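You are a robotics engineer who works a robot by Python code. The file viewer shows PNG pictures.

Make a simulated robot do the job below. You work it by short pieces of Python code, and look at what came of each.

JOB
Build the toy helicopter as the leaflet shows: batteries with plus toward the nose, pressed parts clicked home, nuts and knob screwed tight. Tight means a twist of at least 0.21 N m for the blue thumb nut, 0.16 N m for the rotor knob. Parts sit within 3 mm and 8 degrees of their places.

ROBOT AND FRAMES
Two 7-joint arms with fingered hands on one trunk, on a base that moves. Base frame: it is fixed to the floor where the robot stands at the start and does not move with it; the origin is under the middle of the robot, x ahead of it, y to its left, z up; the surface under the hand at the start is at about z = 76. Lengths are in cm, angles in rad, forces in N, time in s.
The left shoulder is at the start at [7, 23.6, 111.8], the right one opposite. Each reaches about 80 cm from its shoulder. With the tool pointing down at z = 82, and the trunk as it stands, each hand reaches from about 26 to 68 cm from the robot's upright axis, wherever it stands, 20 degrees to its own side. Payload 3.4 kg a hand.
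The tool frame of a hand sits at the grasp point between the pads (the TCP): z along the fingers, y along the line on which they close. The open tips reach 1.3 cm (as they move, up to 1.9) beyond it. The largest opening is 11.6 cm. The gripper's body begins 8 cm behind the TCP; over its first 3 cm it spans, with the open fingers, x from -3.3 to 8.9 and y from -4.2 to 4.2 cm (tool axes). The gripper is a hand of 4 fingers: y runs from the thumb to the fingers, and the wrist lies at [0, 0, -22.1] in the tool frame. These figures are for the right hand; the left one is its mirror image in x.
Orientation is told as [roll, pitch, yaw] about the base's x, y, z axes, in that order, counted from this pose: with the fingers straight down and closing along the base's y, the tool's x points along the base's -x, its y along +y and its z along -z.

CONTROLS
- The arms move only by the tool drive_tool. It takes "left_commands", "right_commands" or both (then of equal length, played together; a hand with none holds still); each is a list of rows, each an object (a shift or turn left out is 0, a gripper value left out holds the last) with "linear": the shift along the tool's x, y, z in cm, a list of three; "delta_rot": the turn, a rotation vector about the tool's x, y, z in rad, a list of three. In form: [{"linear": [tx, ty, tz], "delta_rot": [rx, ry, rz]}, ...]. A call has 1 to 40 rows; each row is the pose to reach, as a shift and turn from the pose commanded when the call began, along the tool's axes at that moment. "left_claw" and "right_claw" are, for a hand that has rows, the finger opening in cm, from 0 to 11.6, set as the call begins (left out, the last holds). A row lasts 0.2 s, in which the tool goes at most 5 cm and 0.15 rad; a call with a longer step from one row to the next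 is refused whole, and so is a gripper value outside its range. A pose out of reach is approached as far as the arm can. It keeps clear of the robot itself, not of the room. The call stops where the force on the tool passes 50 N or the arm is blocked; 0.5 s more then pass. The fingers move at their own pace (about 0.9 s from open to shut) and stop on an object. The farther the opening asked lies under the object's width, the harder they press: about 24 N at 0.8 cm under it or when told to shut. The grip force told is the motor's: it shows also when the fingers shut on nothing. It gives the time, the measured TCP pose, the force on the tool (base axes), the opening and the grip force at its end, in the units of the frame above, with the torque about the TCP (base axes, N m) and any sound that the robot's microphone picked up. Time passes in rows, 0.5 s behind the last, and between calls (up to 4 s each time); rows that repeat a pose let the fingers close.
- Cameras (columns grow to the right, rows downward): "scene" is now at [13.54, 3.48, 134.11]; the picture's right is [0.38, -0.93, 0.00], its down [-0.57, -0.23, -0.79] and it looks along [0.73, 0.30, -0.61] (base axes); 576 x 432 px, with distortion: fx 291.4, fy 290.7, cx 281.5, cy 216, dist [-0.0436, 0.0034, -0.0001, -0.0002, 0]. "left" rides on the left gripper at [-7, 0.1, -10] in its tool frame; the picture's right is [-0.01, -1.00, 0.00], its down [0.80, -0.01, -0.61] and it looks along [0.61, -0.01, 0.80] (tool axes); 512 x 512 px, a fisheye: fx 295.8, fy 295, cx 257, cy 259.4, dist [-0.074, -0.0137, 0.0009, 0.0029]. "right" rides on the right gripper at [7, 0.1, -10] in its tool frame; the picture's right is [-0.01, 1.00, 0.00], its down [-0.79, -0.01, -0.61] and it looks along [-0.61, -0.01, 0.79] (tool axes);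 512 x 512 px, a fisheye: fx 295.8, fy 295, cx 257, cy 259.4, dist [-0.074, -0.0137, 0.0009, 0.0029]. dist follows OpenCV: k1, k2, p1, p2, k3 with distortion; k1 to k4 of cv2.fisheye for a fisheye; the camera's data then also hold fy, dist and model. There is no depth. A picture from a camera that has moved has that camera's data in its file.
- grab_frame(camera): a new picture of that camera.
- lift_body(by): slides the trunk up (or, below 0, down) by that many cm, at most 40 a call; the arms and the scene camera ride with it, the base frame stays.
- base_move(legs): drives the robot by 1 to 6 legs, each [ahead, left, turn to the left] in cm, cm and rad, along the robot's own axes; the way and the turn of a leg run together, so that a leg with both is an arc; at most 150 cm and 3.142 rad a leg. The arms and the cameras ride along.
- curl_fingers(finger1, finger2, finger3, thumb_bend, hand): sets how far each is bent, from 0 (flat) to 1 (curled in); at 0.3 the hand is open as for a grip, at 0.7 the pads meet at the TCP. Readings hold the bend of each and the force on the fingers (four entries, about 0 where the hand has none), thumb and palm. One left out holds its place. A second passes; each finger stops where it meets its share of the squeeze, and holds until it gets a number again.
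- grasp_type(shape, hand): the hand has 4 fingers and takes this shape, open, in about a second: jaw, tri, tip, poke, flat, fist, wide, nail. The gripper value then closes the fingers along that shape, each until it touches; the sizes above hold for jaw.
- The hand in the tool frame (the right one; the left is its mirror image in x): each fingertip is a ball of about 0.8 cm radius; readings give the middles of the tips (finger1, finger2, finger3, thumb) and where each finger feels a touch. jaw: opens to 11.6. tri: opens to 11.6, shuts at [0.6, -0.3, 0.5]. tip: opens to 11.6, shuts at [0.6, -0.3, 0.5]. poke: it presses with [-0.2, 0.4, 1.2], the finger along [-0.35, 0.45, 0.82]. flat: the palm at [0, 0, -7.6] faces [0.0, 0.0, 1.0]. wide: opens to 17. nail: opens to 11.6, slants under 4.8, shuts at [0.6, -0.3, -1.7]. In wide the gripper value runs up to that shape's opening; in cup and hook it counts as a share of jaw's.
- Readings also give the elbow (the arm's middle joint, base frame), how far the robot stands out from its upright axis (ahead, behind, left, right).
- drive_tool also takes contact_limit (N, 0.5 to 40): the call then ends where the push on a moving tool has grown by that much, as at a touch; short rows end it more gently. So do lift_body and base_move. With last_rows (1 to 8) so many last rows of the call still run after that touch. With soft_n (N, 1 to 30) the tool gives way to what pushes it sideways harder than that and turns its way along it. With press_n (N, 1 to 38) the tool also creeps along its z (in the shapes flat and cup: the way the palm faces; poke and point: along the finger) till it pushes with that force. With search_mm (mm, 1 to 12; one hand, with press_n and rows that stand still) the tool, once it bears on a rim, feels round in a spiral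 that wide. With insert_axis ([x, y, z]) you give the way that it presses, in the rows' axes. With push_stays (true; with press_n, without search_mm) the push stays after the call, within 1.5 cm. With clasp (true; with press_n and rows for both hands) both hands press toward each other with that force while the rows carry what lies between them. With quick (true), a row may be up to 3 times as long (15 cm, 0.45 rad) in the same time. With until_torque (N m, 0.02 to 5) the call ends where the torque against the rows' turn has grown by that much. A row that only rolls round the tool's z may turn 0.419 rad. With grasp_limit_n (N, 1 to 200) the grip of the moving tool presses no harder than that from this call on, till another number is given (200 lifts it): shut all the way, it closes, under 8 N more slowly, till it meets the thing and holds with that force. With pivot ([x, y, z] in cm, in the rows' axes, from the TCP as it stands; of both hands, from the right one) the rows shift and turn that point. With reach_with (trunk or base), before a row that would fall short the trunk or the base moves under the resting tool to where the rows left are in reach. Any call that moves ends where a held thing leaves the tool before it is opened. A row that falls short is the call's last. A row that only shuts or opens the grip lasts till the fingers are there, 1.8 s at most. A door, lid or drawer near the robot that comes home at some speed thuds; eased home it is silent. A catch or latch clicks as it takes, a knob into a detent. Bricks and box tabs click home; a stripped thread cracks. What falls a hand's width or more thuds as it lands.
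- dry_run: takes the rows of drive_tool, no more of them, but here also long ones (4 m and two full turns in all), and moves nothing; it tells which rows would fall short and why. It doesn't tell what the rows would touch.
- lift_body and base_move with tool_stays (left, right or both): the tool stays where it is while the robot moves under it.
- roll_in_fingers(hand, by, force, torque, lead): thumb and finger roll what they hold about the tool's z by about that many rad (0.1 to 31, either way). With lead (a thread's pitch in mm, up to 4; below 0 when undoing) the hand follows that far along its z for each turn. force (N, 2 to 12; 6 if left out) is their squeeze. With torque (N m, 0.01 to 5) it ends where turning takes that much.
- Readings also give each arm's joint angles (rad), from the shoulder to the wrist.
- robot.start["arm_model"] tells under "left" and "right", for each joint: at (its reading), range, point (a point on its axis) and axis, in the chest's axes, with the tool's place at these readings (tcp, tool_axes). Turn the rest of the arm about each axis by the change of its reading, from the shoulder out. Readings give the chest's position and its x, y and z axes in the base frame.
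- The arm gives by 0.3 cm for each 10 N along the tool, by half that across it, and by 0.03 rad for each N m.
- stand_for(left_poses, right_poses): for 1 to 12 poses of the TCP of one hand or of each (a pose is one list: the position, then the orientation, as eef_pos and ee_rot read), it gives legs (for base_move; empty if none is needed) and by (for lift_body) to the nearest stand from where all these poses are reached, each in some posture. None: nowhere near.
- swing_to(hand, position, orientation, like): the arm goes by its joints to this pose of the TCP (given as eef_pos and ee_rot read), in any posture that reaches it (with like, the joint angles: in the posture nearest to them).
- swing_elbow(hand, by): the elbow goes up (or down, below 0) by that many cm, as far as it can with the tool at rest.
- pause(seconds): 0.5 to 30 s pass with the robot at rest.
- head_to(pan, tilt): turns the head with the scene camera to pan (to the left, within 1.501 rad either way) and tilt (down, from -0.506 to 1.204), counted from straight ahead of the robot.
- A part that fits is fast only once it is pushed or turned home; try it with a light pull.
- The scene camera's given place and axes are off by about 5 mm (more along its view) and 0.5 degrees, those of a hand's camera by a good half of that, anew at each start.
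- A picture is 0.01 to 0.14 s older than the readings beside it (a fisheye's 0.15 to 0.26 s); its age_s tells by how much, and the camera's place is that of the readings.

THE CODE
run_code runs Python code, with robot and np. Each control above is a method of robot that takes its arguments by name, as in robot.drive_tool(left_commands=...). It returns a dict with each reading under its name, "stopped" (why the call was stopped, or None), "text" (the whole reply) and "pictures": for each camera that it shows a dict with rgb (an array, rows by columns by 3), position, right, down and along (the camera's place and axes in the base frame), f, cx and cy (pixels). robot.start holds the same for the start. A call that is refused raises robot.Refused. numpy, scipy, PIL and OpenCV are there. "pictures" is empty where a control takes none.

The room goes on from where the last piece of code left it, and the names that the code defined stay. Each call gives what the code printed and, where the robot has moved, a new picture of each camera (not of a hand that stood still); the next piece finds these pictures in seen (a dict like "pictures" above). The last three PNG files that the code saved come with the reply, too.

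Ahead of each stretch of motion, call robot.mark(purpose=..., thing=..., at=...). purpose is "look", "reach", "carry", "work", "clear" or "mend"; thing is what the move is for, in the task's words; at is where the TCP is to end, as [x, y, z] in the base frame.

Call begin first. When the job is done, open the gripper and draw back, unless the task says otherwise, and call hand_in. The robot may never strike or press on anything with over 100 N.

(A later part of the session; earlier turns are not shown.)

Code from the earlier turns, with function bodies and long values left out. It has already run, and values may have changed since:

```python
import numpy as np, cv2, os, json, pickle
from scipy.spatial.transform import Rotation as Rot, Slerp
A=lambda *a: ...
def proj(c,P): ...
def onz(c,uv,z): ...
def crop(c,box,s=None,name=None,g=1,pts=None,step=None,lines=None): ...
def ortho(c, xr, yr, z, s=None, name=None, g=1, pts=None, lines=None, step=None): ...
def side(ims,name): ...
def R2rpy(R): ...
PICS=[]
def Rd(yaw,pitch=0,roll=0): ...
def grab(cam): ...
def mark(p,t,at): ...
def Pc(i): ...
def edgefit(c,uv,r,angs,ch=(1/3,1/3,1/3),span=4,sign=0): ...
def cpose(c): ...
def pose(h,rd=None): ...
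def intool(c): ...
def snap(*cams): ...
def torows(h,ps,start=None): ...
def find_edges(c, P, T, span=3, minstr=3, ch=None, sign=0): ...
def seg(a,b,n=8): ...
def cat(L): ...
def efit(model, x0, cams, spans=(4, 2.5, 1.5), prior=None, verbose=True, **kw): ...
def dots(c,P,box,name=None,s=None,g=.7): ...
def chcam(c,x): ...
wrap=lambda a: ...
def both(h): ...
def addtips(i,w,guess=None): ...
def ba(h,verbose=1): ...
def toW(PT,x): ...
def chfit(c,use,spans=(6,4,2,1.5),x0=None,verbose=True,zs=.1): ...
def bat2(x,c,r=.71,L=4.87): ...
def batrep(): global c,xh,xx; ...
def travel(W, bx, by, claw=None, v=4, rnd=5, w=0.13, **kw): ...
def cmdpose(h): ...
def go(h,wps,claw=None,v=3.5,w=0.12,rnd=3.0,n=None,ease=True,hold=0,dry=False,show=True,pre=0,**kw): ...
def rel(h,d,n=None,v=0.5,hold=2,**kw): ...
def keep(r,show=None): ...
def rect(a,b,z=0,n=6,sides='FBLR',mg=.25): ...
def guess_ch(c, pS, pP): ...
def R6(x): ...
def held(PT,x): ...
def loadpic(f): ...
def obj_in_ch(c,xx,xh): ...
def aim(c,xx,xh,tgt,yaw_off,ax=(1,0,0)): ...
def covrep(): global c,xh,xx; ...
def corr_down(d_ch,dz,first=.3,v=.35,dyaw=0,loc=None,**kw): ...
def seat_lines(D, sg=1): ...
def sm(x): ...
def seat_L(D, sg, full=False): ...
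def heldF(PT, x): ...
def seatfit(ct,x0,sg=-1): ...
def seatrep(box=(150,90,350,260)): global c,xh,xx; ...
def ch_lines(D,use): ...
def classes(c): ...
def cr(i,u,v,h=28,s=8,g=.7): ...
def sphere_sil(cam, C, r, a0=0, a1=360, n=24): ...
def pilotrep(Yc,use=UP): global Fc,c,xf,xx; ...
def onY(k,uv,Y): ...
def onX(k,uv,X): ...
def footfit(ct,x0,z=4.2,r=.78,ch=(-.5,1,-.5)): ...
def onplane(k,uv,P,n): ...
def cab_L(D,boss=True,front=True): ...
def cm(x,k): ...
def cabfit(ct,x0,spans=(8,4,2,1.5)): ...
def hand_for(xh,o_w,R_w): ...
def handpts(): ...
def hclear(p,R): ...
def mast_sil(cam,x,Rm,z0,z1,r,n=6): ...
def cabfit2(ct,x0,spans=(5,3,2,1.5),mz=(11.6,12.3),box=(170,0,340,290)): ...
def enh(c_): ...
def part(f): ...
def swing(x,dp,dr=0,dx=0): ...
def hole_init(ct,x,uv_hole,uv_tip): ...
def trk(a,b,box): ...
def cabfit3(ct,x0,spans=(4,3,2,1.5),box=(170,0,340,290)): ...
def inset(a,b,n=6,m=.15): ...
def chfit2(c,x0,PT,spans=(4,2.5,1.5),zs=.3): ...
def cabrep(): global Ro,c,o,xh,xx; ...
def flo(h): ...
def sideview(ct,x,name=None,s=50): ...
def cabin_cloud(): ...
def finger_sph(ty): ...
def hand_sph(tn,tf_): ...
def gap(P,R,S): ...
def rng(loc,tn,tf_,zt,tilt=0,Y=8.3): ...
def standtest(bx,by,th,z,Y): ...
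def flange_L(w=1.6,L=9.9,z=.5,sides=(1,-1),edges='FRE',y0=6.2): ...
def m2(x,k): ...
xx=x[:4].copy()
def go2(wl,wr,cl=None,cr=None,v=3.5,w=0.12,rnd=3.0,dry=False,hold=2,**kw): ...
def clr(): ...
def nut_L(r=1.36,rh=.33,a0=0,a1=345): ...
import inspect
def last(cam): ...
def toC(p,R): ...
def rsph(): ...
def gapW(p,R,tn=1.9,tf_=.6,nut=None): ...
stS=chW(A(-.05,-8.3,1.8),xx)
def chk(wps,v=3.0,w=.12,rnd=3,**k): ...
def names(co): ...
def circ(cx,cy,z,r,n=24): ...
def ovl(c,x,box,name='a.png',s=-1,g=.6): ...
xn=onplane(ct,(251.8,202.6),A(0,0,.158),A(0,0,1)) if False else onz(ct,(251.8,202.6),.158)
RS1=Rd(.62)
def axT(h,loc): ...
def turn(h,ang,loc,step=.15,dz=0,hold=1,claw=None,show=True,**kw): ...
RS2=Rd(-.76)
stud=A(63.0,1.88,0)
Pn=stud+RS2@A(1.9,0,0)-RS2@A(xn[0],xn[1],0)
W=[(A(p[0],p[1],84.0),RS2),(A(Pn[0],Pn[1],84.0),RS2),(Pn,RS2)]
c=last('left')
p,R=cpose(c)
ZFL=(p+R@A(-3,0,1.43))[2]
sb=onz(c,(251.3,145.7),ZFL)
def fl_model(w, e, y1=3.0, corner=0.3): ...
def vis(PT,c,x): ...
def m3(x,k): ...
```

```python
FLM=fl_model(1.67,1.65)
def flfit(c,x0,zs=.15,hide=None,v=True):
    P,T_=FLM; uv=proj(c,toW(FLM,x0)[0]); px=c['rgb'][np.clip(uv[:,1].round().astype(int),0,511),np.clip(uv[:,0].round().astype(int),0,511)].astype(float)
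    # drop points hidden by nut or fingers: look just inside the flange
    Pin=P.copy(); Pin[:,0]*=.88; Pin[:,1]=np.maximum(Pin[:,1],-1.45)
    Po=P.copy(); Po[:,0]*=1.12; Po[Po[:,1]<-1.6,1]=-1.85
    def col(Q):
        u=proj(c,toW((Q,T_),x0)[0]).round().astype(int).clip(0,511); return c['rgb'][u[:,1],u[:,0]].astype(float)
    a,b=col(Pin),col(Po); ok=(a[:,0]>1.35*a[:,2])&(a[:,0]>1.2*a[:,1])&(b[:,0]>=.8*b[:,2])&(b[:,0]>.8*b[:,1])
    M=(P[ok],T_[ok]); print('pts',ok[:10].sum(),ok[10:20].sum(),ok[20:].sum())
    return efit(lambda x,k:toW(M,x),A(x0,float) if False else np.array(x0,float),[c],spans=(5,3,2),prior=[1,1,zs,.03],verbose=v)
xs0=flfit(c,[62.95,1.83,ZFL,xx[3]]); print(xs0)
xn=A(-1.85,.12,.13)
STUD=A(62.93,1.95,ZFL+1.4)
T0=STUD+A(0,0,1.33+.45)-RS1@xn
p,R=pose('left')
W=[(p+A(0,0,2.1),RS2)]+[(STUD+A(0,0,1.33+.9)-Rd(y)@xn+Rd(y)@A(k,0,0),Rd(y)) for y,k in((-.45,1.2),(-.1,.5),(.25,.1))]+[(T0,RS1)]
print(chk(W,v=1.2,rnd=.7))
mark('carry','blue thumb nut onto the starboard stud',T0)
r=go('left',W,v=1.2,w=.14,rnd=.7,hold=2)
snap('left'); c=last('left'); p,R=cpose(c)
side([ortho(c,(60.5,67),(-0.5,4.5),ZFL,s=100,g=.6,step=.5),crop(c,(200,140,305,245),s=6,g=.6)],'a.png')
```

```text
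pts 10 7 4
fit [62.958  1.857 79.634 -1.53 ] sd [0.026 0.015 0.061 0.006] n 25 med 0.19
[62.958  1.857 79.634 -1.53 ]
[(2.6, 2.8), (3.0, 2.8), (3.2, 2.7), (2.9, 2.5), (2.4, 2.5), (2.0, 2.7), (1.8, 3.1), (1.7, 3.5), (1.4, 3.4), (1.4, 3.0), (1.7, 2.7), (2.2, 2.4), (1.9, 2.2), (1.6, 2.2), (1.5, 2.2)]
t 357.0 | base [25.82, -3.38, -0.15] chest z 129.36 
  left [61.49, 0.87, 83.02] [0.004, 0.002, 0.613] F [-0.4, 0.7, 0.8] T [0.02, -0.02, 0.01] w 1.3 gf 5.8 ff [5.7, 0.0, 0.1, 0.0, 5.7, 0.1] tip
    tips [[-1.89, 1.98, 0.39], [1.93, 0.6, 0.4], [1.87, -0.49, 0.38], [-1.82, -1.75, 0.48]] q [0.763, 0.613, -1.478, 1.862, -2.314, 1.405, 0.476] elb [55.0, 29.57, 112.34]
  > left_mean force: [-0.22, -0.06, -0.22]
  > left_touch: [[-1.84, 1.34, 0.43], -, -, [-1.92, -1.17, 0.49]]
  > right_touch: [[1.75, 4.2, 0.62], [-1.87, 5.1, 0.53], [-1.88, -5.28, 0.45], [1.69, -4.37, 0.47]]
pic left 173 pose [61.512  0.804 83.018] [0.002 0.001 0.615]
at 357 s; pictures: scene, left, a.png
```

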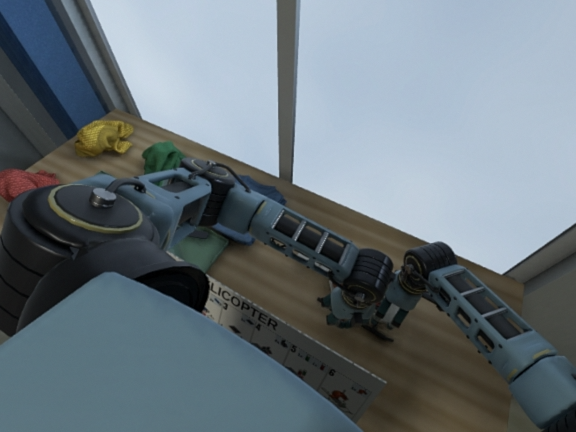

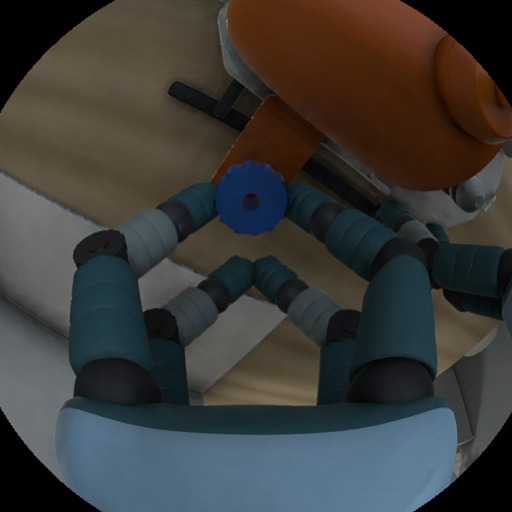

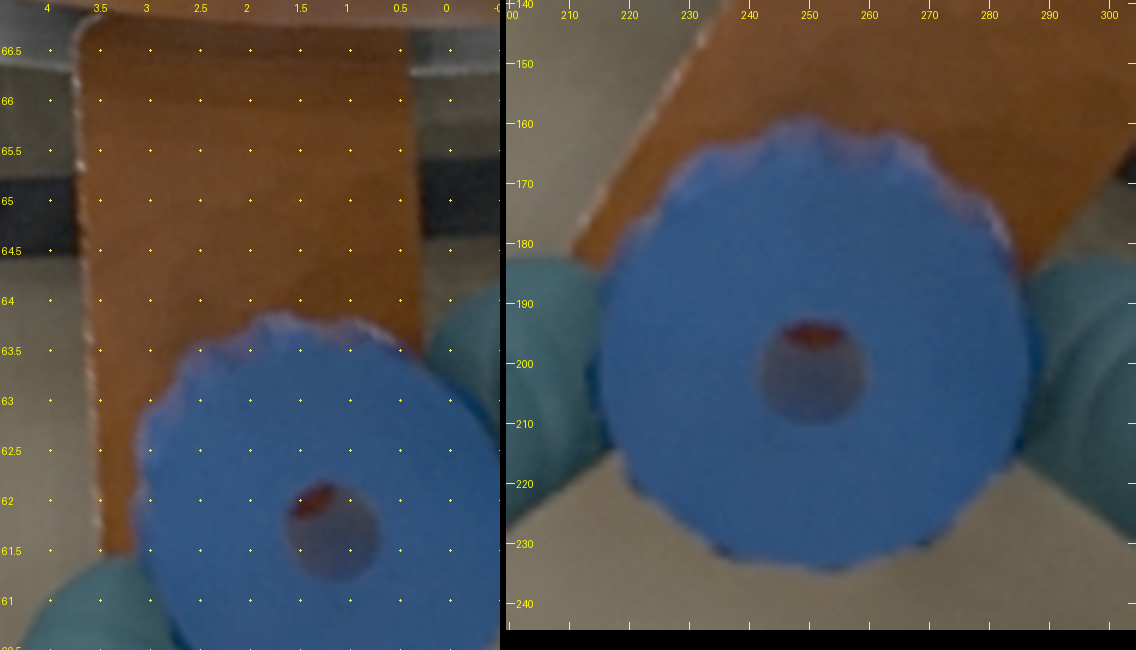

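```python
def Ry(a): return Rot.from_rotvec([0,a,0]).as_matrix()
p,R=pose('left'); nbT=A(-1.89,.12,1.46); nb=p+R@nbT; print(nb)
RT=RS1@Ry(-.10); print('nut axis',RT@A(np.sin(.1),0,np.cos(.1)))
tg=nb+A(-.03,-.05,-.2)-RT@nbT
r=go('left',[(tg,RT)],v=.3,w=.04,rnd=0,ease=False,hold=2)
snap('left'); c=last('left'); p,R=cpose(c); nb=p+R@nbT; print(nb)
x1=flfit(c,[62.96,1.9,ZFL,xx[3]])
side([ortho(c,(60.5,67),(-0.5,4.5),ZFL,s=100,g=.6,step=.5,pts=[A(nb[0],nb[1],ZFL)]),crop(c,(200,140,305,245),s=6,g=.6)],'a.png'); print(c['position'])
```

```text
[62.983  1.996 81.557]
nut axis [ 0. -0. -1.]
t 358.7 | base [25.82, -3.38, -0.15] chest z 129.36 
  left [61.26, 0.82, 82.48] [0.002, -0.102, 0.621] F [-0.5, -0.6, -0.3] T [0.0, 0.02, 0.01] w 1.3 gf 5.0 ff [5.6, 0.1, 0.0, 0.1, 5.7, 0.0] tip
    tips [[-1.89, 1.98, 0.39], [1.93, 0.6, 0.4], [1.87, -0.49, 0.38], [-1.82, -1.75, 0.48]] q [0.761, 0.571, -1.527, 1.871, -2.433, 1.461, 0.565] elb [55.03, 28.93, 111.56]
  > left_mean force: [0.1, 0.04, 0.02]
  > left_touch: [[-1.8, 1.43, 0.31], -, -, [-1.93, -1.18, 0.49]]
  > right_touch: [[1.75, 4.16, 0.55], [-1.93, 5.16, 0.53], [-1.89, -5.26, 0.37], [1.7, -4.37, 0.48]]
pic left 174 pose [61.235  0.806 82.629] [ 0.001 -0.103  0.622]
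[62.814  2.087 81.371]
pts 4 7 0
fit [62.955  2.02  79.691 -1.511] sd [0.998 0.064 0.074 0.01 ] n 15 med 0.14
[66.166  4.291 93.356]
at 359 s; pictures: scene, left, a.png
```

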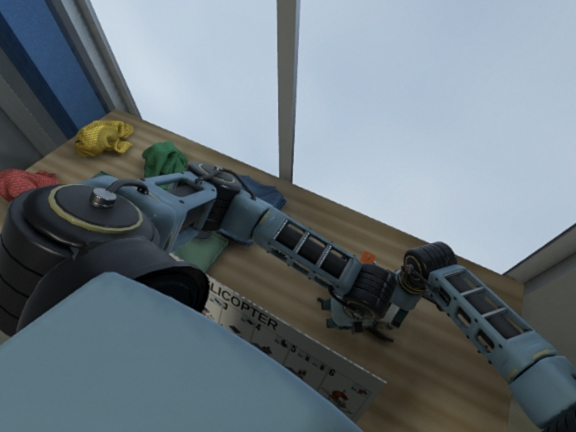

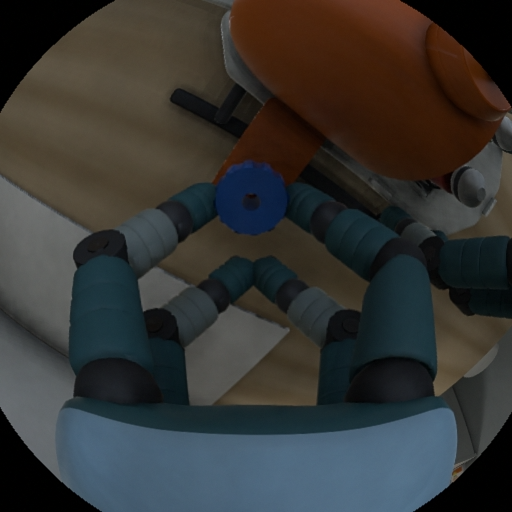

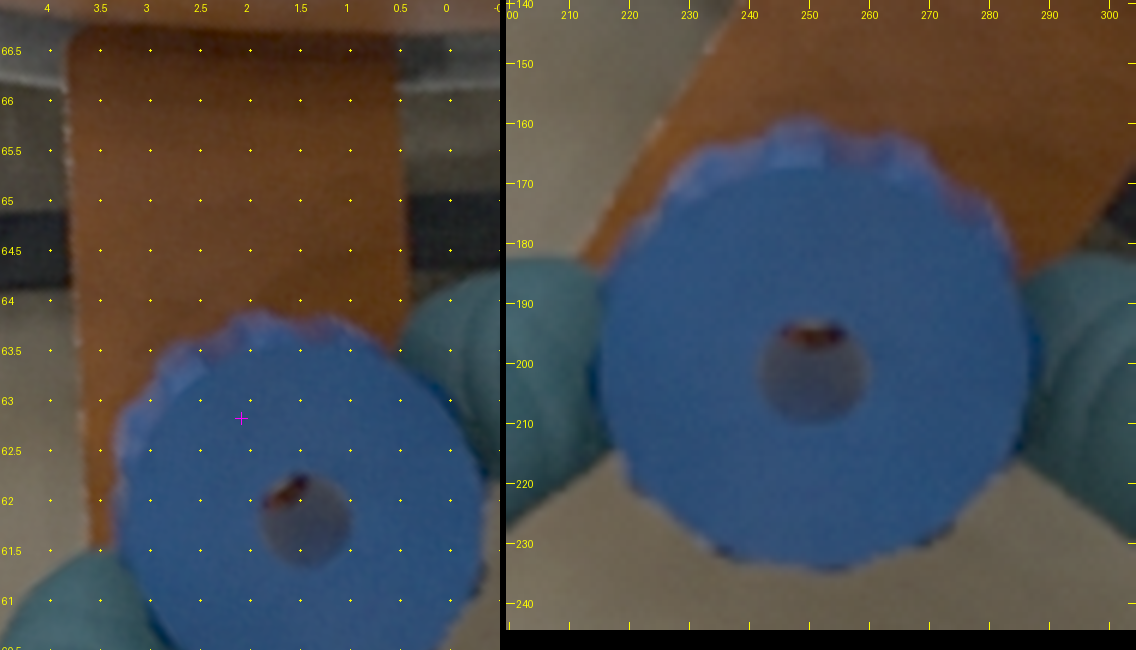

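```python
p,R=pose('left')
r=go('left',[(p+A(0,0,-1.2),RT)],v=.15,rnd=0,ease=False,hold=1,contact_limit=2.5)
snap('left'); c=last('left'); p,R=cpose(c); nb=p+R@nbT; print(nb)
x1=flfit(c,x1)
side([ortho(c,(60.5,67),(-0.5,4.5),ZFL,s=100,g=.6,step=.5,pts=[A(nb[0],nb[1],ZFL)]),crop(c,(200,140,305,245),s=6,g=.6)],'a.png'); print(c['position'])
```

```text
t 361.7 | base [25.82, -3.38, -0.15] chest z 129.36 | STOP: stopped in row 10 (left hand): the force on the tool changed by as much as was asked; the commanded pose now l
  left [61.35, 0.68, 81.41] [0.002, -0.102, 0.621] F [-1.2, -0.3, -0.4] T [0.0, 0.04, 0.01] w 1.31 gf 9.9 ff [9.1, 0.0, 0.0, 0.0, 8.9, 0.0] tip
    tips [[-1.88, 2.03, 0.57], [1.93, 0.6, 0.4], [1.87, -0.49, 0.38], [-1.76, -1.67, 0.4]] q [0.747, 0.559, -1.538, 1.834, -2.449, 1.433, 0.559] elb [55.03, 28.67, 111.32]
  > left_touch: [[-1.82, 1.45, 0.51], -, -, [-1.84, -1.15, 0.44]]
  > right_touch: [[1.63, 4.23, 0.48], [-1.9, 5.06, 0.49], [-1.94, -5.31, 0.42], [1.63, -4.4, 0.61]]
pic left 175 pose [61.313  0.823 81.437] [ 0.003 -0.102  0.621]
[62.89   2.104 80.176]
pts 3 6 0
fit [62.954  2.039 79.71  -1.505] sd [0.998 0.069 0.077 0.009] n 13 med 0.09
[66.267  4.3   92.155]
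at 362 s; pictures: scene, left, a.png
```

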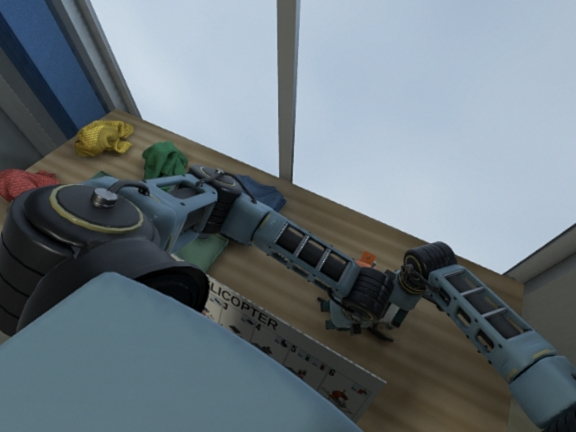

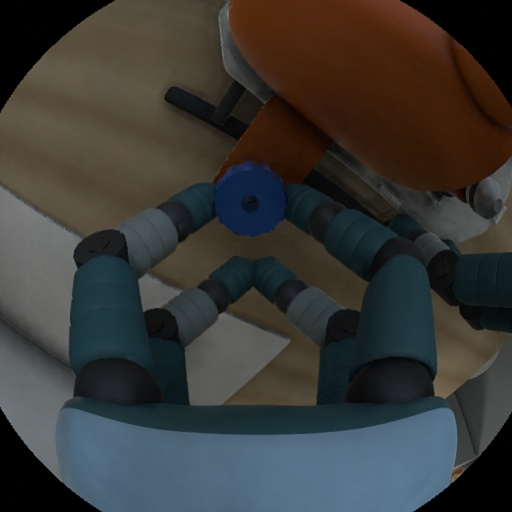

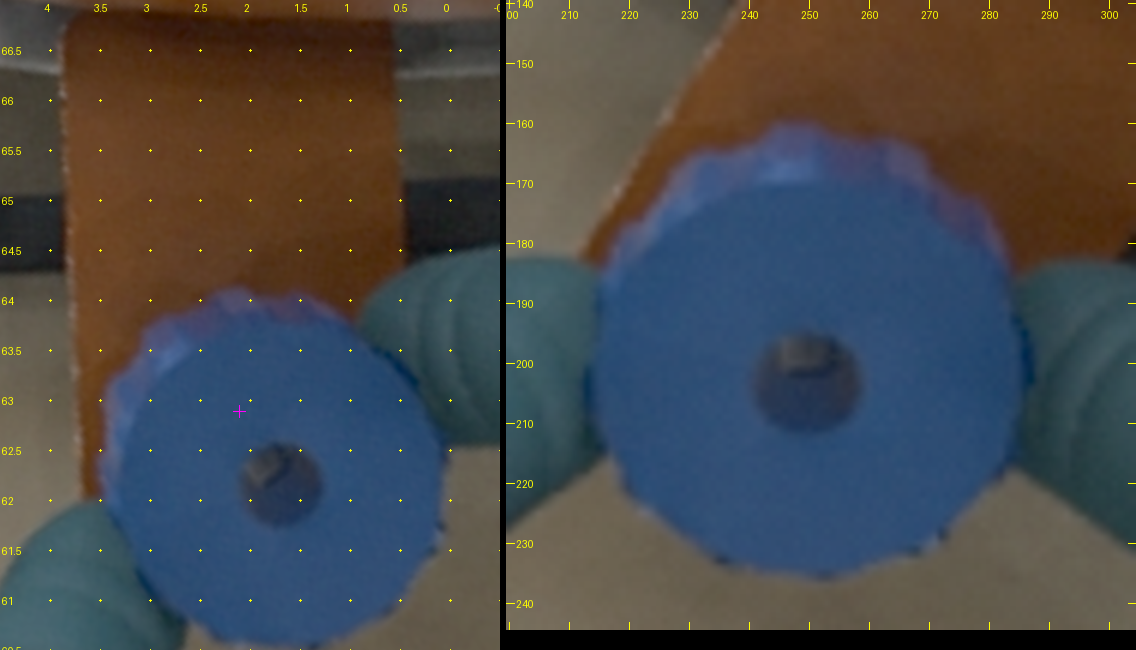

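```python
def turnW(h,ang,loc,step=.15,dz=0,hold=1,claw=None,show=True,pre=0,**kw):
    # clockwise seen from above for ang>0, about the vertical through tool point loc
    p,R=pose(h); ax=R.T@A(0,0,-1.)
    n=int(np.ceil(abs(ang)/step)); rows=[dict(linear=(ax*dz*min(i,n)/n).tolist(),delta_rot=(ax*ang*min(i,n)/n).tolist()) for i in [0]*pre+list(range(1,n+1+hold))]
    a={h+'_commands':rows}
    if claw is not None: a[h+'_claw']=claw
    if 'press_n' in kw: kw['insert_axis']=ax.tolist()
    return keep(robot.drive_tool(**a,pivot=[float(v) for v in loc],**kw),h if show else None)
nm_=A(-1.89,.17,.5)
for a in range(-70,71,10):
    R_=Rd(.05+np.radians(a))@Ry(-.1); print(a,[tuple(float(v) for v in gapW(stS+A(0,0,h)-R_@nm_,R_,tn=t)) for h,t in((.1,1.9),(-.4,1.9),(-.4,2.5))])
mark('work','screw the blue thumb nut on the starboard stud',pose('left')[0])
r=turnW('left',1.40,nm_,press_n=2.5,until_torque=.12)
print(axT('left',nm_))
snap('left'); c=last('left'); p,R=cpose(c); nb=p+R@nbT; print(nb)
side([ortho(c,(60.5,67),(-0.5,4.5),ZFL,s=100,g=.6,step=.5,pts=[A(nb[0],nb[1],ZFL)]),crop(c,(200,140,305,245),s=6,g=.6)],'a.png')
```

```text
-70 [(0.1, 2.0), (-0.1, 2.0), (-0.4, 2.0)]
-60 [(0.5, 2.0), (0.3, 1.9), (0.1, 1.9)]
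-50 [(1.0, 2.0), (0.9, 1.9), (0.7, 1.9)]
-40 [(1.6, 1.9), (1.5, 1.9), (1.3, 1.9)]
-30 [(2.1, 2.2), (2.0, 2.2), (1.9, 2.2)]
-20 [(2.0, 2.8), (2.0, 2.7), (2.0, 2.7)]
-10 [(2.1, 3.3), (2.1, 3.2), (2.1, 3.0)]
0 [(1.9, 2.8), (1.9, 2.6), (1.9, 2.4)]
10 [(2.2, 2.3), (2.2, 2.1), (2.2, 1.9)]
20 [(2.1, 2.0), (2.0, 1.8), (1.8, 1.5)]
30 [(1.4, 1.9), (1.3, 1.8), (1.2, 1.5)]
40 [(0.8, 2.1), (0.7, 2.0), (0.5, 1.7)]
50 [(0.3, 1.6), (0.1, 1.4), (-0.1, 1.4)]
60 [(-0.1, 1.1), (-0.4, 0.9), (-0.6, 0.9)]
70 [(-0.4, 0.8), (-0.7, 0.7), (-1.0, 0.7)]
t 364.6 | base [25.82, -3.38, -0.15] chest z 129.3 
  left [61.3, 3.36, 81.24] [0.002, -0.108, -0.78] F [-1.3, 0.8, 1.3] T [0.0, -0.05, 0.05] w 1.27 gf 11.8 ff [12.0, 0.0, 0.0, 0.1, 11.3, 0.0] tip
    tips [[-1.93, 1.99, 0.42], [1.93, 0.6, 0.4], [1.87, -0.49, 0.38], [-1.75, -1.61, 0.38]] q [0.979, 0.731, -1.815, 1.941, -2.349, 1.114, -0.757] elb [56.7, 32.27, 116.43]
  > left_touch: [[-1.87, 1.45, 0.39], -, -, [-1.83, -1.14, 0.43]]
  > right_touch: [[1.75, 4.24, 0.6], [-1.95, 5.08, 0.56], [-1.89, -5.3, 0.43], [1.67, -4.4, 0.58]]
(array([ 0.014, -0.034,  0.054]), array([-1.3,  0.8,  1.3]))
pic left 177 pose [61.359  3.287 81.322] [ 0.001 -0.108 -0.78 ]
[62.893  1.942 80.073]
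at 365 s; pictures: scene, left, a.png
```

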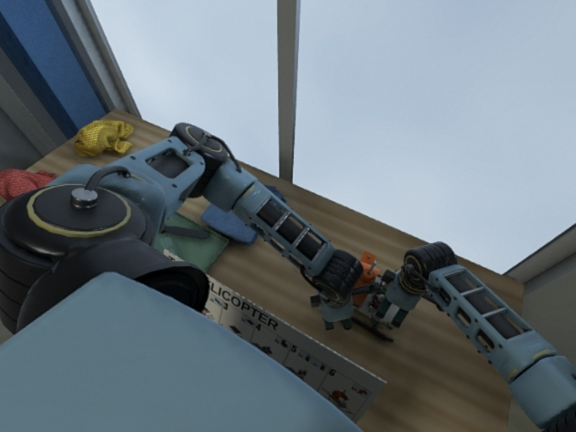

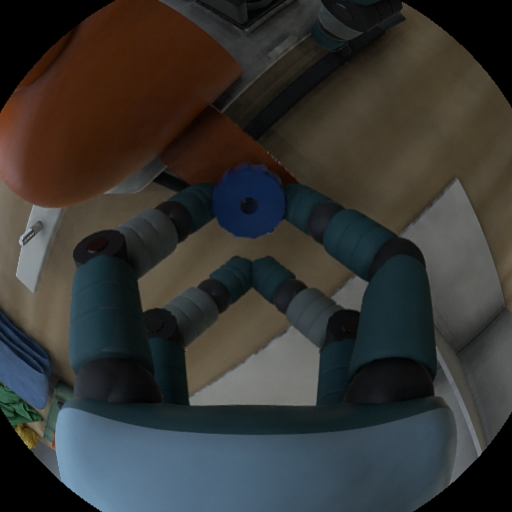

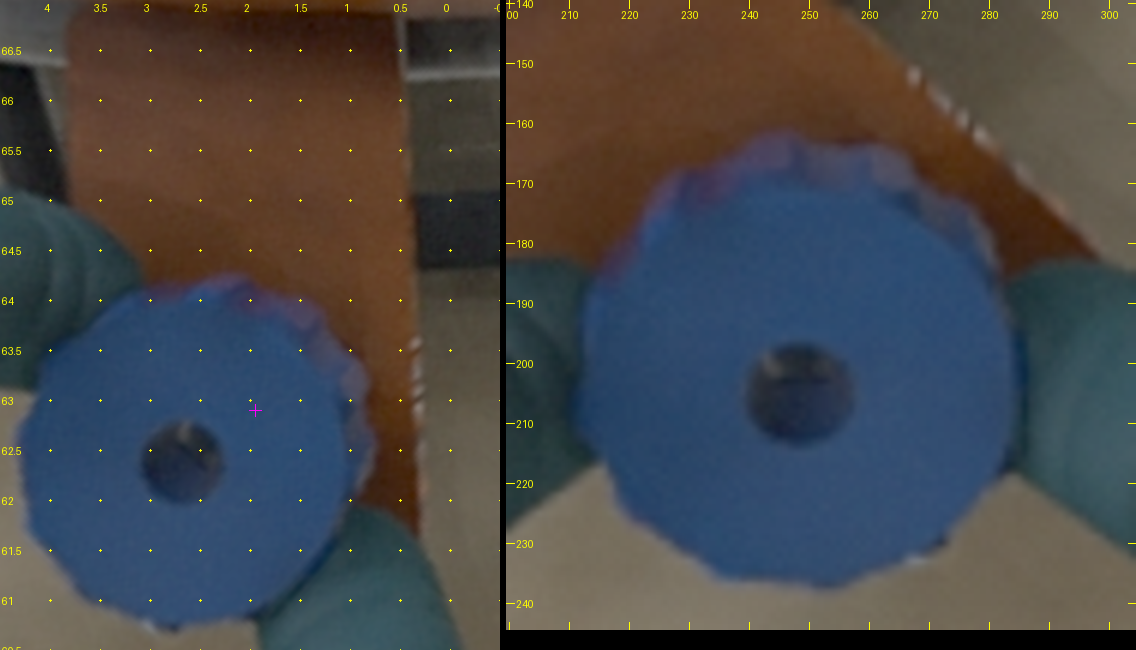

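```python
def arcW(S,loc,y0,y1,z0,z1,tilt,step=.145):
    n=int(np.ceil(abs(y1-y0)/step)); out=[]
    for i in range(1,n+1):
        Rr=Rd(y0+(y1-y0)*i/n)@Ry(tilt); out.append((A(S[0],S[1],z0+(z1-z0)*i/n)-Rr@A(loc),Rr))
    return out
def play(h,P,claw=None,pre=0,hold=1,show=True,**kw):
    st=cmdpose(h); rows=torows(h,[st]*pre+P+[P[-1]]*hold,st)
    a={h+'_commands':rows}
    if claw is not None: a[h+'_claw']=claw
    return keep(robot.drive_tool(**a,**kw),h if show else None)
def holeuv(c,uv0,rad=13):
    u0,v0=int(round(uv0[0])),int(round(uv0[1]))
    for _ in range(2):
        im=cv2.GaussianBlur(c['rgb'].astype(np.float32),(0,0),.8)[v0-rad:v0+rad+1,u0-rad:u0+rad+1]
        b=im[...,2]-.5*(im[...,0]+im[...,1]); vv,uu=np.mgrid[-rad:rad+1,-rad:rad+1]; rr=np.hypot(uu,vv)
        ref=np.median(b[(rr>rad-2)&(rr<=rad)]); lo=np.percentile(b[rr<rad],12); mk=(b<(ref*.6+lo*.4))&(rr<=rad)
        u,v=u0+uu[mk].mean(),v0+vv[mk].mean(); u0,v0=int(round(u)),int(round(v))
    return A(u,v),int(mk.sum())
GL=A(-1.88,.08,.42)   # pinch point in the tool
p,R=pose('left'); g=p+R@GL; print(g, holeuv(c,(248,205)))
SS=A(62.9,2.02)
r=play('left',arcW(SS,GL,-.78,.66,g[2]+.08,g[2]+.08,-.1),claw=3.5,pre=1,hold=2)
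snap('left'); c=last('left'); p,R=cpose(c); uv,n_=holeuv(c,(250,204)); print(uv,n_,onz(c,uv,81.4),p+R@GL)
side([crop(c,(190,140,315,250),s=7,g=.6)],'a.png')
```

```text
[62.777  1.999 81.106] (array([247.972, 205.032]), 252)
t 368.2 | base [25.82, -3.38, -0.15] chest z 129.3 
  left [61.34, 0.89, 81.11] [0.006, -0.098, 0.656] F [-0.1, 0.5, 0.3] T [-0.07, 0.0, 0.03] w 3.55 gf 0.0 ff [0.0, 0.1, 0.1, 0.0, 0.1, 0.0] tip
    tips [[-1.89, 2.61, 0.51], [1.95, 2.42, 0.37], [1.91, -2.47, 0.56], [-1.85, -2.61, 0.42]] q [0.723, 0.553, -1.508, 1.819, -2.452, 1.443, 0.569] elb [54.6, 28.6, 111.08]
  > left_mean force: [0.34, -0.06, -0.25]
  > right_touch: [[1.75, 4.19, 0.58], [-1.9, 5.09, 0.53], [-1.86, -5.32, 0.39], [1.72, -4.39, 0.53]]
pic left 178 pose [61.488  0.797 81.273] [ 0.008 -0.097  0.656]
[250.253 208.839] 261 [62.756  1.971 81.4  ] [62.952  2.029 81.038]
at 368 s; pictures: scene, left, a.png
```

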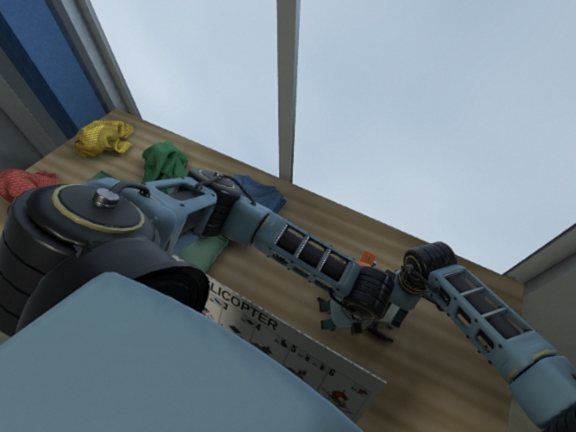

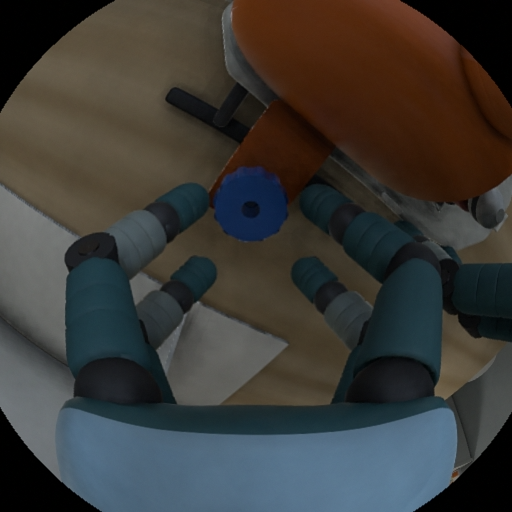

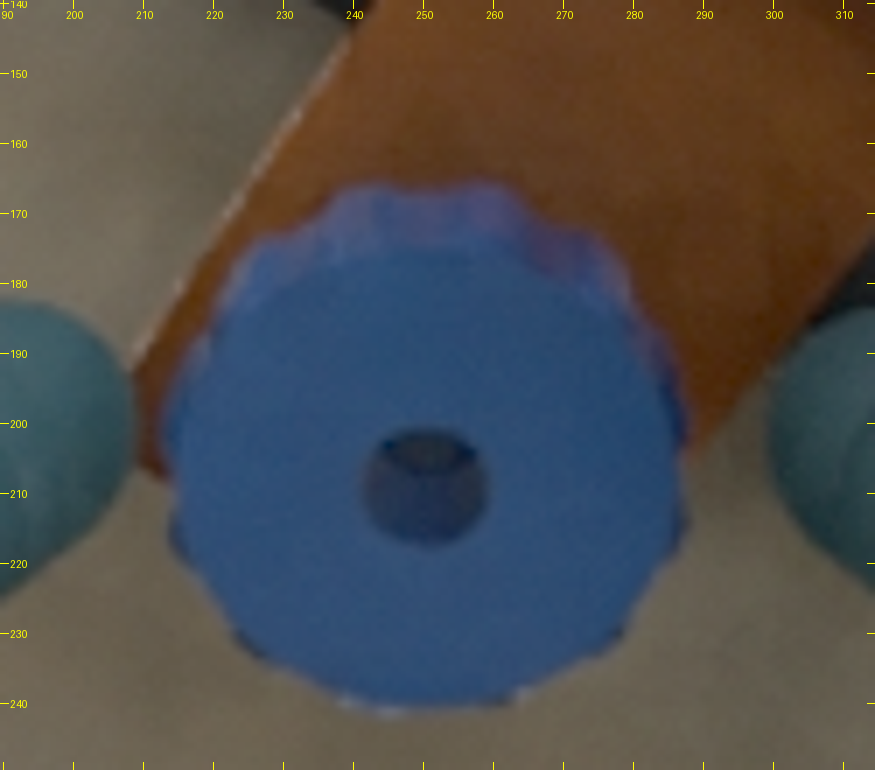

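```python
GL=A(-1.88,.03,.42)
NS=dict(S=A(62.8,2.0),z=81.1,ztop=81.42,y0=.66,y1=-.80,tilt=-.1,loc=GL,uv=A(250.,207.),n=1)
def stroke(N,tq=.15,dz=-.03,step=.145,y1=None,**kw):
    p,R=pose('left'); y=R2rpy(R)[2]; y=N['y0']+wrap(y-N['y0'])
    P=arcW(N['S'],N['loc'],y,N['y1'] if y1 is None else y1,N['z'],N['z']+dz,N['tilt'],step)
    r=play('left',P,claw=0,pre=2,hold=2,show=False,until_torque=tq,**kw); N['z']+=dz; N['n']+=1
    T_,F=axT('left',N['loc']); print('  stroke',N['n'],'yaw',r['left_ee_rot'][2],'Tz',T_[2],'F',F,'ff',r['left_finger forces'],'| right F',r.get('right_mean force'),r['right_wrist_torque'],'|',r['stopped'],[l for l in r['text'].split('\n') if 'heard' in l])
    return r
def back(N,claw=3.5,look=True):
    p,R=pose('left'); y=R2rpy(R)[2]; y=N['y0']+wrap(y-N['y0'])
    r=play('left',arcW(N['S'],N['loc'],y,N['y0'],N['z'],N['z'],N['tilt']),claw=claw,pre=1,hold=2,show=False)
    if look:
        grab('left'); c=last('left'); p,R=cpose(c); uv,n_=holeuv(c,N['uv']); q=onz(c,uv,N['ztop']); g=p+R@N['loc']
        print('  back: uv',uv.round(1),n_,'nut',q.round(2),'pinch',g.round(2),r['stopped']); N['q']=q; N['g']=g
        return c
IM=[]
for i in range(2):
    r=stroke(NS); grab('left'); IM.append(crop(last('left'),(190,140,315,250),s=3,g=.6))
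    if r['stopped']: break
    c=back(NS); IM.append(crop(c,(190,140,315,250),s=3,g=.6))
side(IM,'a.png')
```

```text
stroke 2 yaw -0.794 Tz 0.045 F [-0.86  1.23  0.05] ff [12.5, 0.1, 0.0, 0.1, 10.8, 0.1] | right F [0.73, -1.48, 0.5] [-0.04, 0.04, -0.01] | None []
  back: uv [253.8 202.5] 255 nut [62.87  1.95 81.42] pinch [62.78  1.89 80.99] None
  stroke 3 yaw -0.799 Tz 0.034 F [ 0.08  3.33 -0.18] ff [12.5, 0.0, 0.0, 0.1, 9.7, 0.1] | right F [0.33, -2.37, 0.73] [0.0, 0.02, 0.05] | None []
  back: uv [254.6 203.9] 255 nut [62.7   1.94 81.42] pinch [62.66  1.96 81.04] None
at 384 s; pictures: scene, a.png
```

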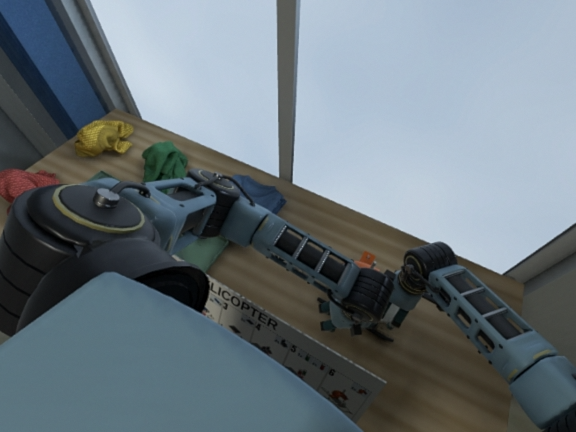

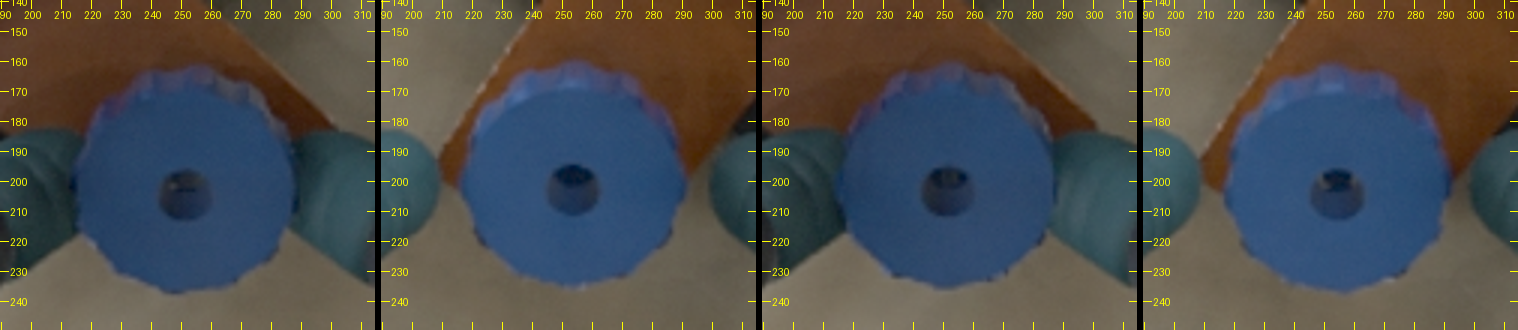

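```python
NS['S']=A(62.83,2.05); NS['uv']=A(253.,204.)
IM=[]
for i in range(4):
    r=stroke(NS)
    if r['stopped']:
        grab('left'); IM.append(crop(last('left'),(190,140,315,250),s=3,g=.6)); break
    c=back(NS); uv,_=holeuv(c,NS['uv']); u,v=uv.round().astype(int); IM.append(crop(c,(u-14,v-14,u+14,v+14),s=10,g=.5))
c=Pc(178); IM=[crop(c,(236,195,264,223),s=10,g=.5)]+IM
side(IM,'a.png')
```

```text
stroke 4 yaw -0.793 Tz 0.059 F [ 0.64 -0.52  1.55] ff [14.1, 0.0, 0.1, 0.0, 11.4, 0.0] | right F [-0.03, 0.23, 0.35] [0.01, 0.04, -0.06] | None []
  back: uv [255.8 206.4] 240 nut [62.73  2.12 81.42] pinch [62.77  2.25 81.13] None
  stroke 5 yaw -0.794 Tz 0.082 F [-1.1   3.11 -0.09] ff [13.2, 0.0, 0.1, 0.0, 9.9, 0.1] | right F [1.12, -2.17, 0.16] [-0.06, -0.04, -0.1] | None []
  back: uv [254.  208.2] 262 nut [62.92  2.07 81.42] pinch [62.94  2.11 80.78] None
  stroke 6 yaw -0.8 Tz 0.035 F [-1.55  1.14  0.3 ] ff [11.6, 0.0, 0.0, 0.0, 11.4, 0.1] | right F [1.1, -1.9, 0.12] [0.0, -0.01, 0.05] | None []
  back: uv [257.7 204.2] 256 nut [62.73  1.96 81.42] pinch [62.58  2.05 80.91] None
  stroke 7 yaw -0.469 Tz -0.012 F [-2.8  3.2  2.1] ff [10.3, 0.0, 0.1, 0.0, 12.2, 0.0] | right F None [-0.07, -0.01, 0.02] | stopped in row 13 (left hand): the torque grew by the amount asked; the commanded pose is now the measured one []
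at 411 s; pictures: scene, left, a.png
```

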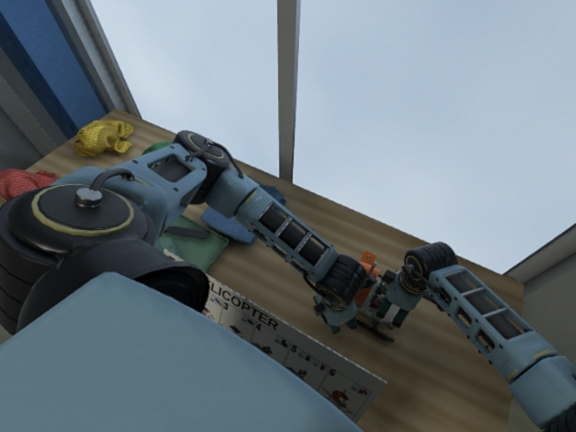

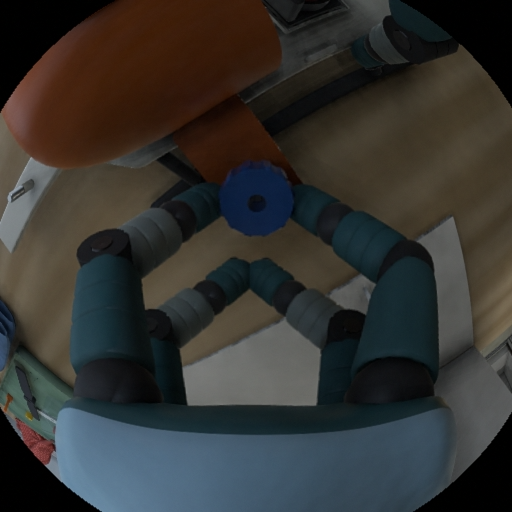

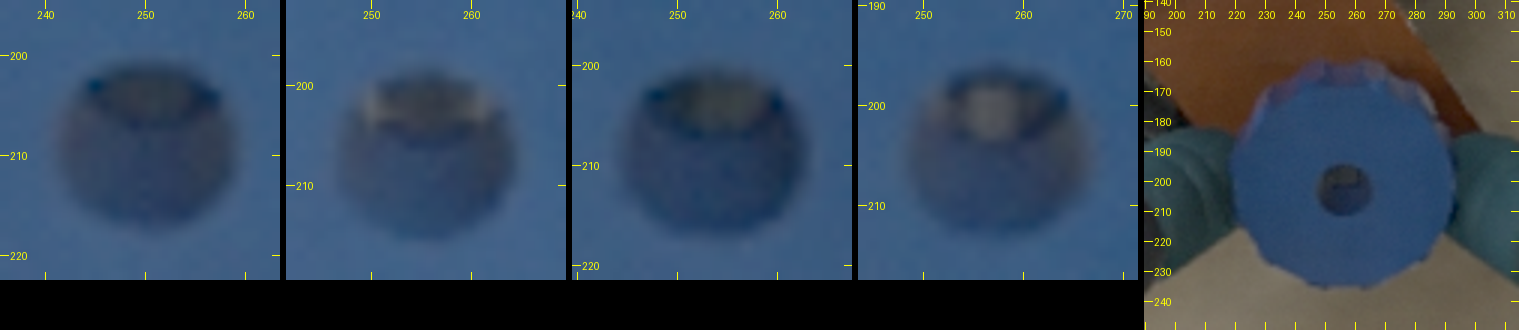

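```python
ids=[i for i in range(170,len(PICS)) if PICS[i]['cam']=='left']; print(ids)
def flM(w=1.67,e=1.65,pl=3.25):
    return cat([seg((w,.6,0),(w,3.0,0),10),seg((-w,-1.2,0),(-w,3.0,0),12),seg((2.0,pl,-.5),(5.0,pl,-.5),10),seg((-1.9,pl,-.5),(-2.8,pl,-.5),3)])
M_=flM()
for i in ids:
    c=Pc(i); p,R=cpose(c)
    if R2rpy(R)[2]<.5 or i<175: continue
    x1=efit(lambda x,k:toW(M_,x),A(62.9,1.97,79.65,-1.52),[c],spans=(6,3,2),prior=[1,1,.05,.003],verbose=False)
    uv,_=holeuv(c,(253,205)); o=A(c['position']); d=onz(c,uv,80)-o; d/=np.linalg.norm(d)
    t=((x1[:2]-o[:2])@d[:2])/(d[:2]@d[:2]); q=o+t*d
    print(i,x1.round(3),'top above flange',round(q[2]-x1[2],2),'side',(q[:2]-x1[:2]).round(2))
dots(c,toW(M_,x1)[0],(180,80,380,260),name='a.png')
```

```text
[170, 171, 173, 174, 175, 177, 178, 179, 180, 181, 182, 183, 184, 185, 186, 187, 188, 189]
175 [62.853  2.057 79.662 -1.52 ] top above flange 1.91 side [-0.03  0.05]
178 [62.852  1.946 79.658 -1.496] top above flange 1.9 side [-0.04  0.06]
180 [62.865  1.87  79.444 -1.501] top above flange 1.86 side [-0.04  0.05]
182 [62.74   1.905 79.636 -1.513] top above flange 1.79 side [-0.03  0.04]
184 [62.782  2.061 79.635 -1.519] top above flange 1.81 side [-0.05  0.06]
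186 [62.984  2.018 79.641 -1.502] top above flange 1.83 side [-0.05  0.06]
188 [62.777  1.974 79.657 -1.519] top above flange 1.88 side [-0.01  0.02]
at 411 s; pictures: a.png
```

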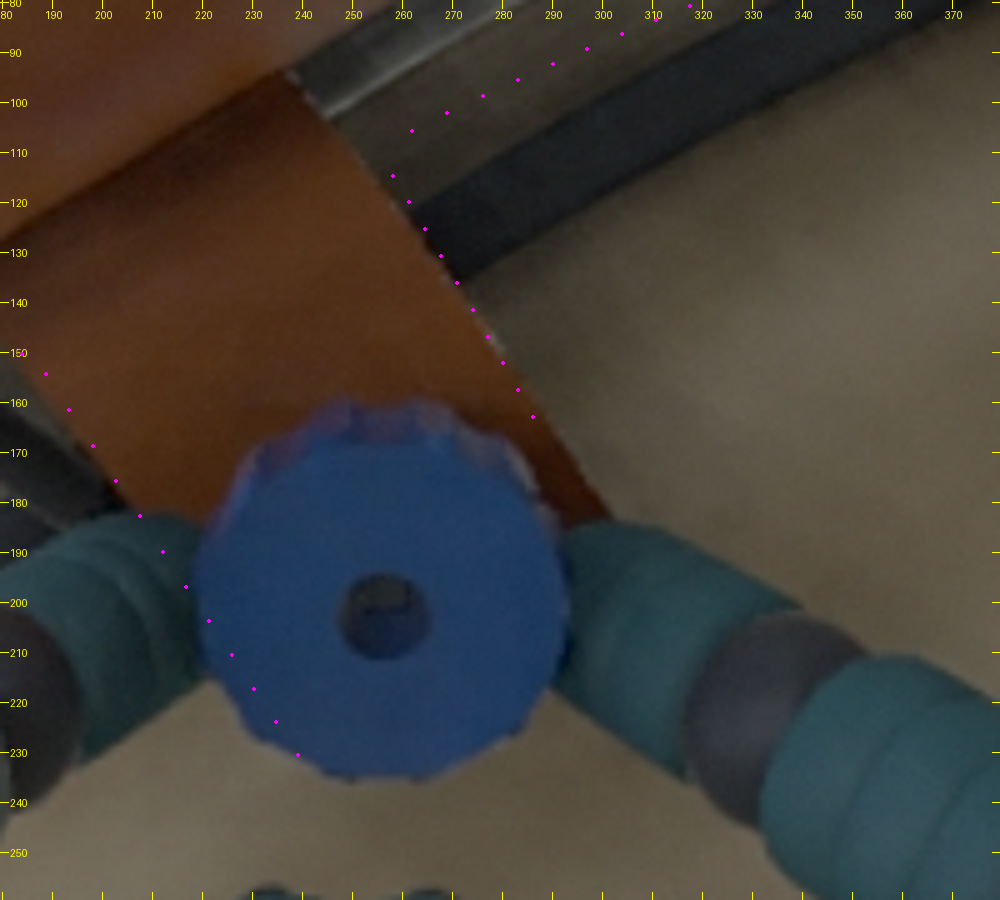

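```python
p,R=pose('left'); ax=R.T@A(0,0,1.)
rows=[dict(linear=(ax*z).tolist()) for z in (.1,.2,.3,.4,.5,.5,.5)]
r=keep(robot.drive_tool(left_commands=rows,contact_limit=6),'both')
grab('left'); c=last('left'); print(holeuv(c,(256,203)), cpose(c)[0]-p)
side([crop(Pc(189),(190,120,315,250),s=4,g=.6),crop(c,(190,120,315,250),s=4,g=.6)],'a.png')
```

```text
t 412.6 | base [25.82, -3.38, -0.15] chest z 129.41 
  left [61.1, 3.03, 81.46] [0.001, -0.092, -0.456] F [-1.3, 2.1, -4.4] T [0.02, 0.06, 0.02] w 1.89 gf 12.6 ff [9.7, 0.1, 0.0, 0.0, 9.3, 0.0] tip
  right [71.65, -7.19, 79.86] [0.011, -0.004, 1.612] F [1.3, -1.9, 2.2] T [-0.02, 0.24, 0.04] w 9.02 gf 12.1 ff [10.5, 8.3, 9.4, 0.1, 11.2, 0.0] jaw
  > left_mean force: [-1.82, 1.85, -4.73]
  > left_touch: [[-2.06, 1.28, 0.46], -, -, [-1.96, -1.39, 0.3]]
  > right_mean force: [2.29, -2.28, 1.78]
  > right_touch: [[1.67, 4.23, 0.58], [-1.9, 5.12, 0.46], [-1.86, -5.3, 0.53], [1.64, -4.32, 0.56]]
(array([256.232, 201.586]), 263) [0.007 0.088 0.476]
at 413 s; pictures: scene, left, a.png
```

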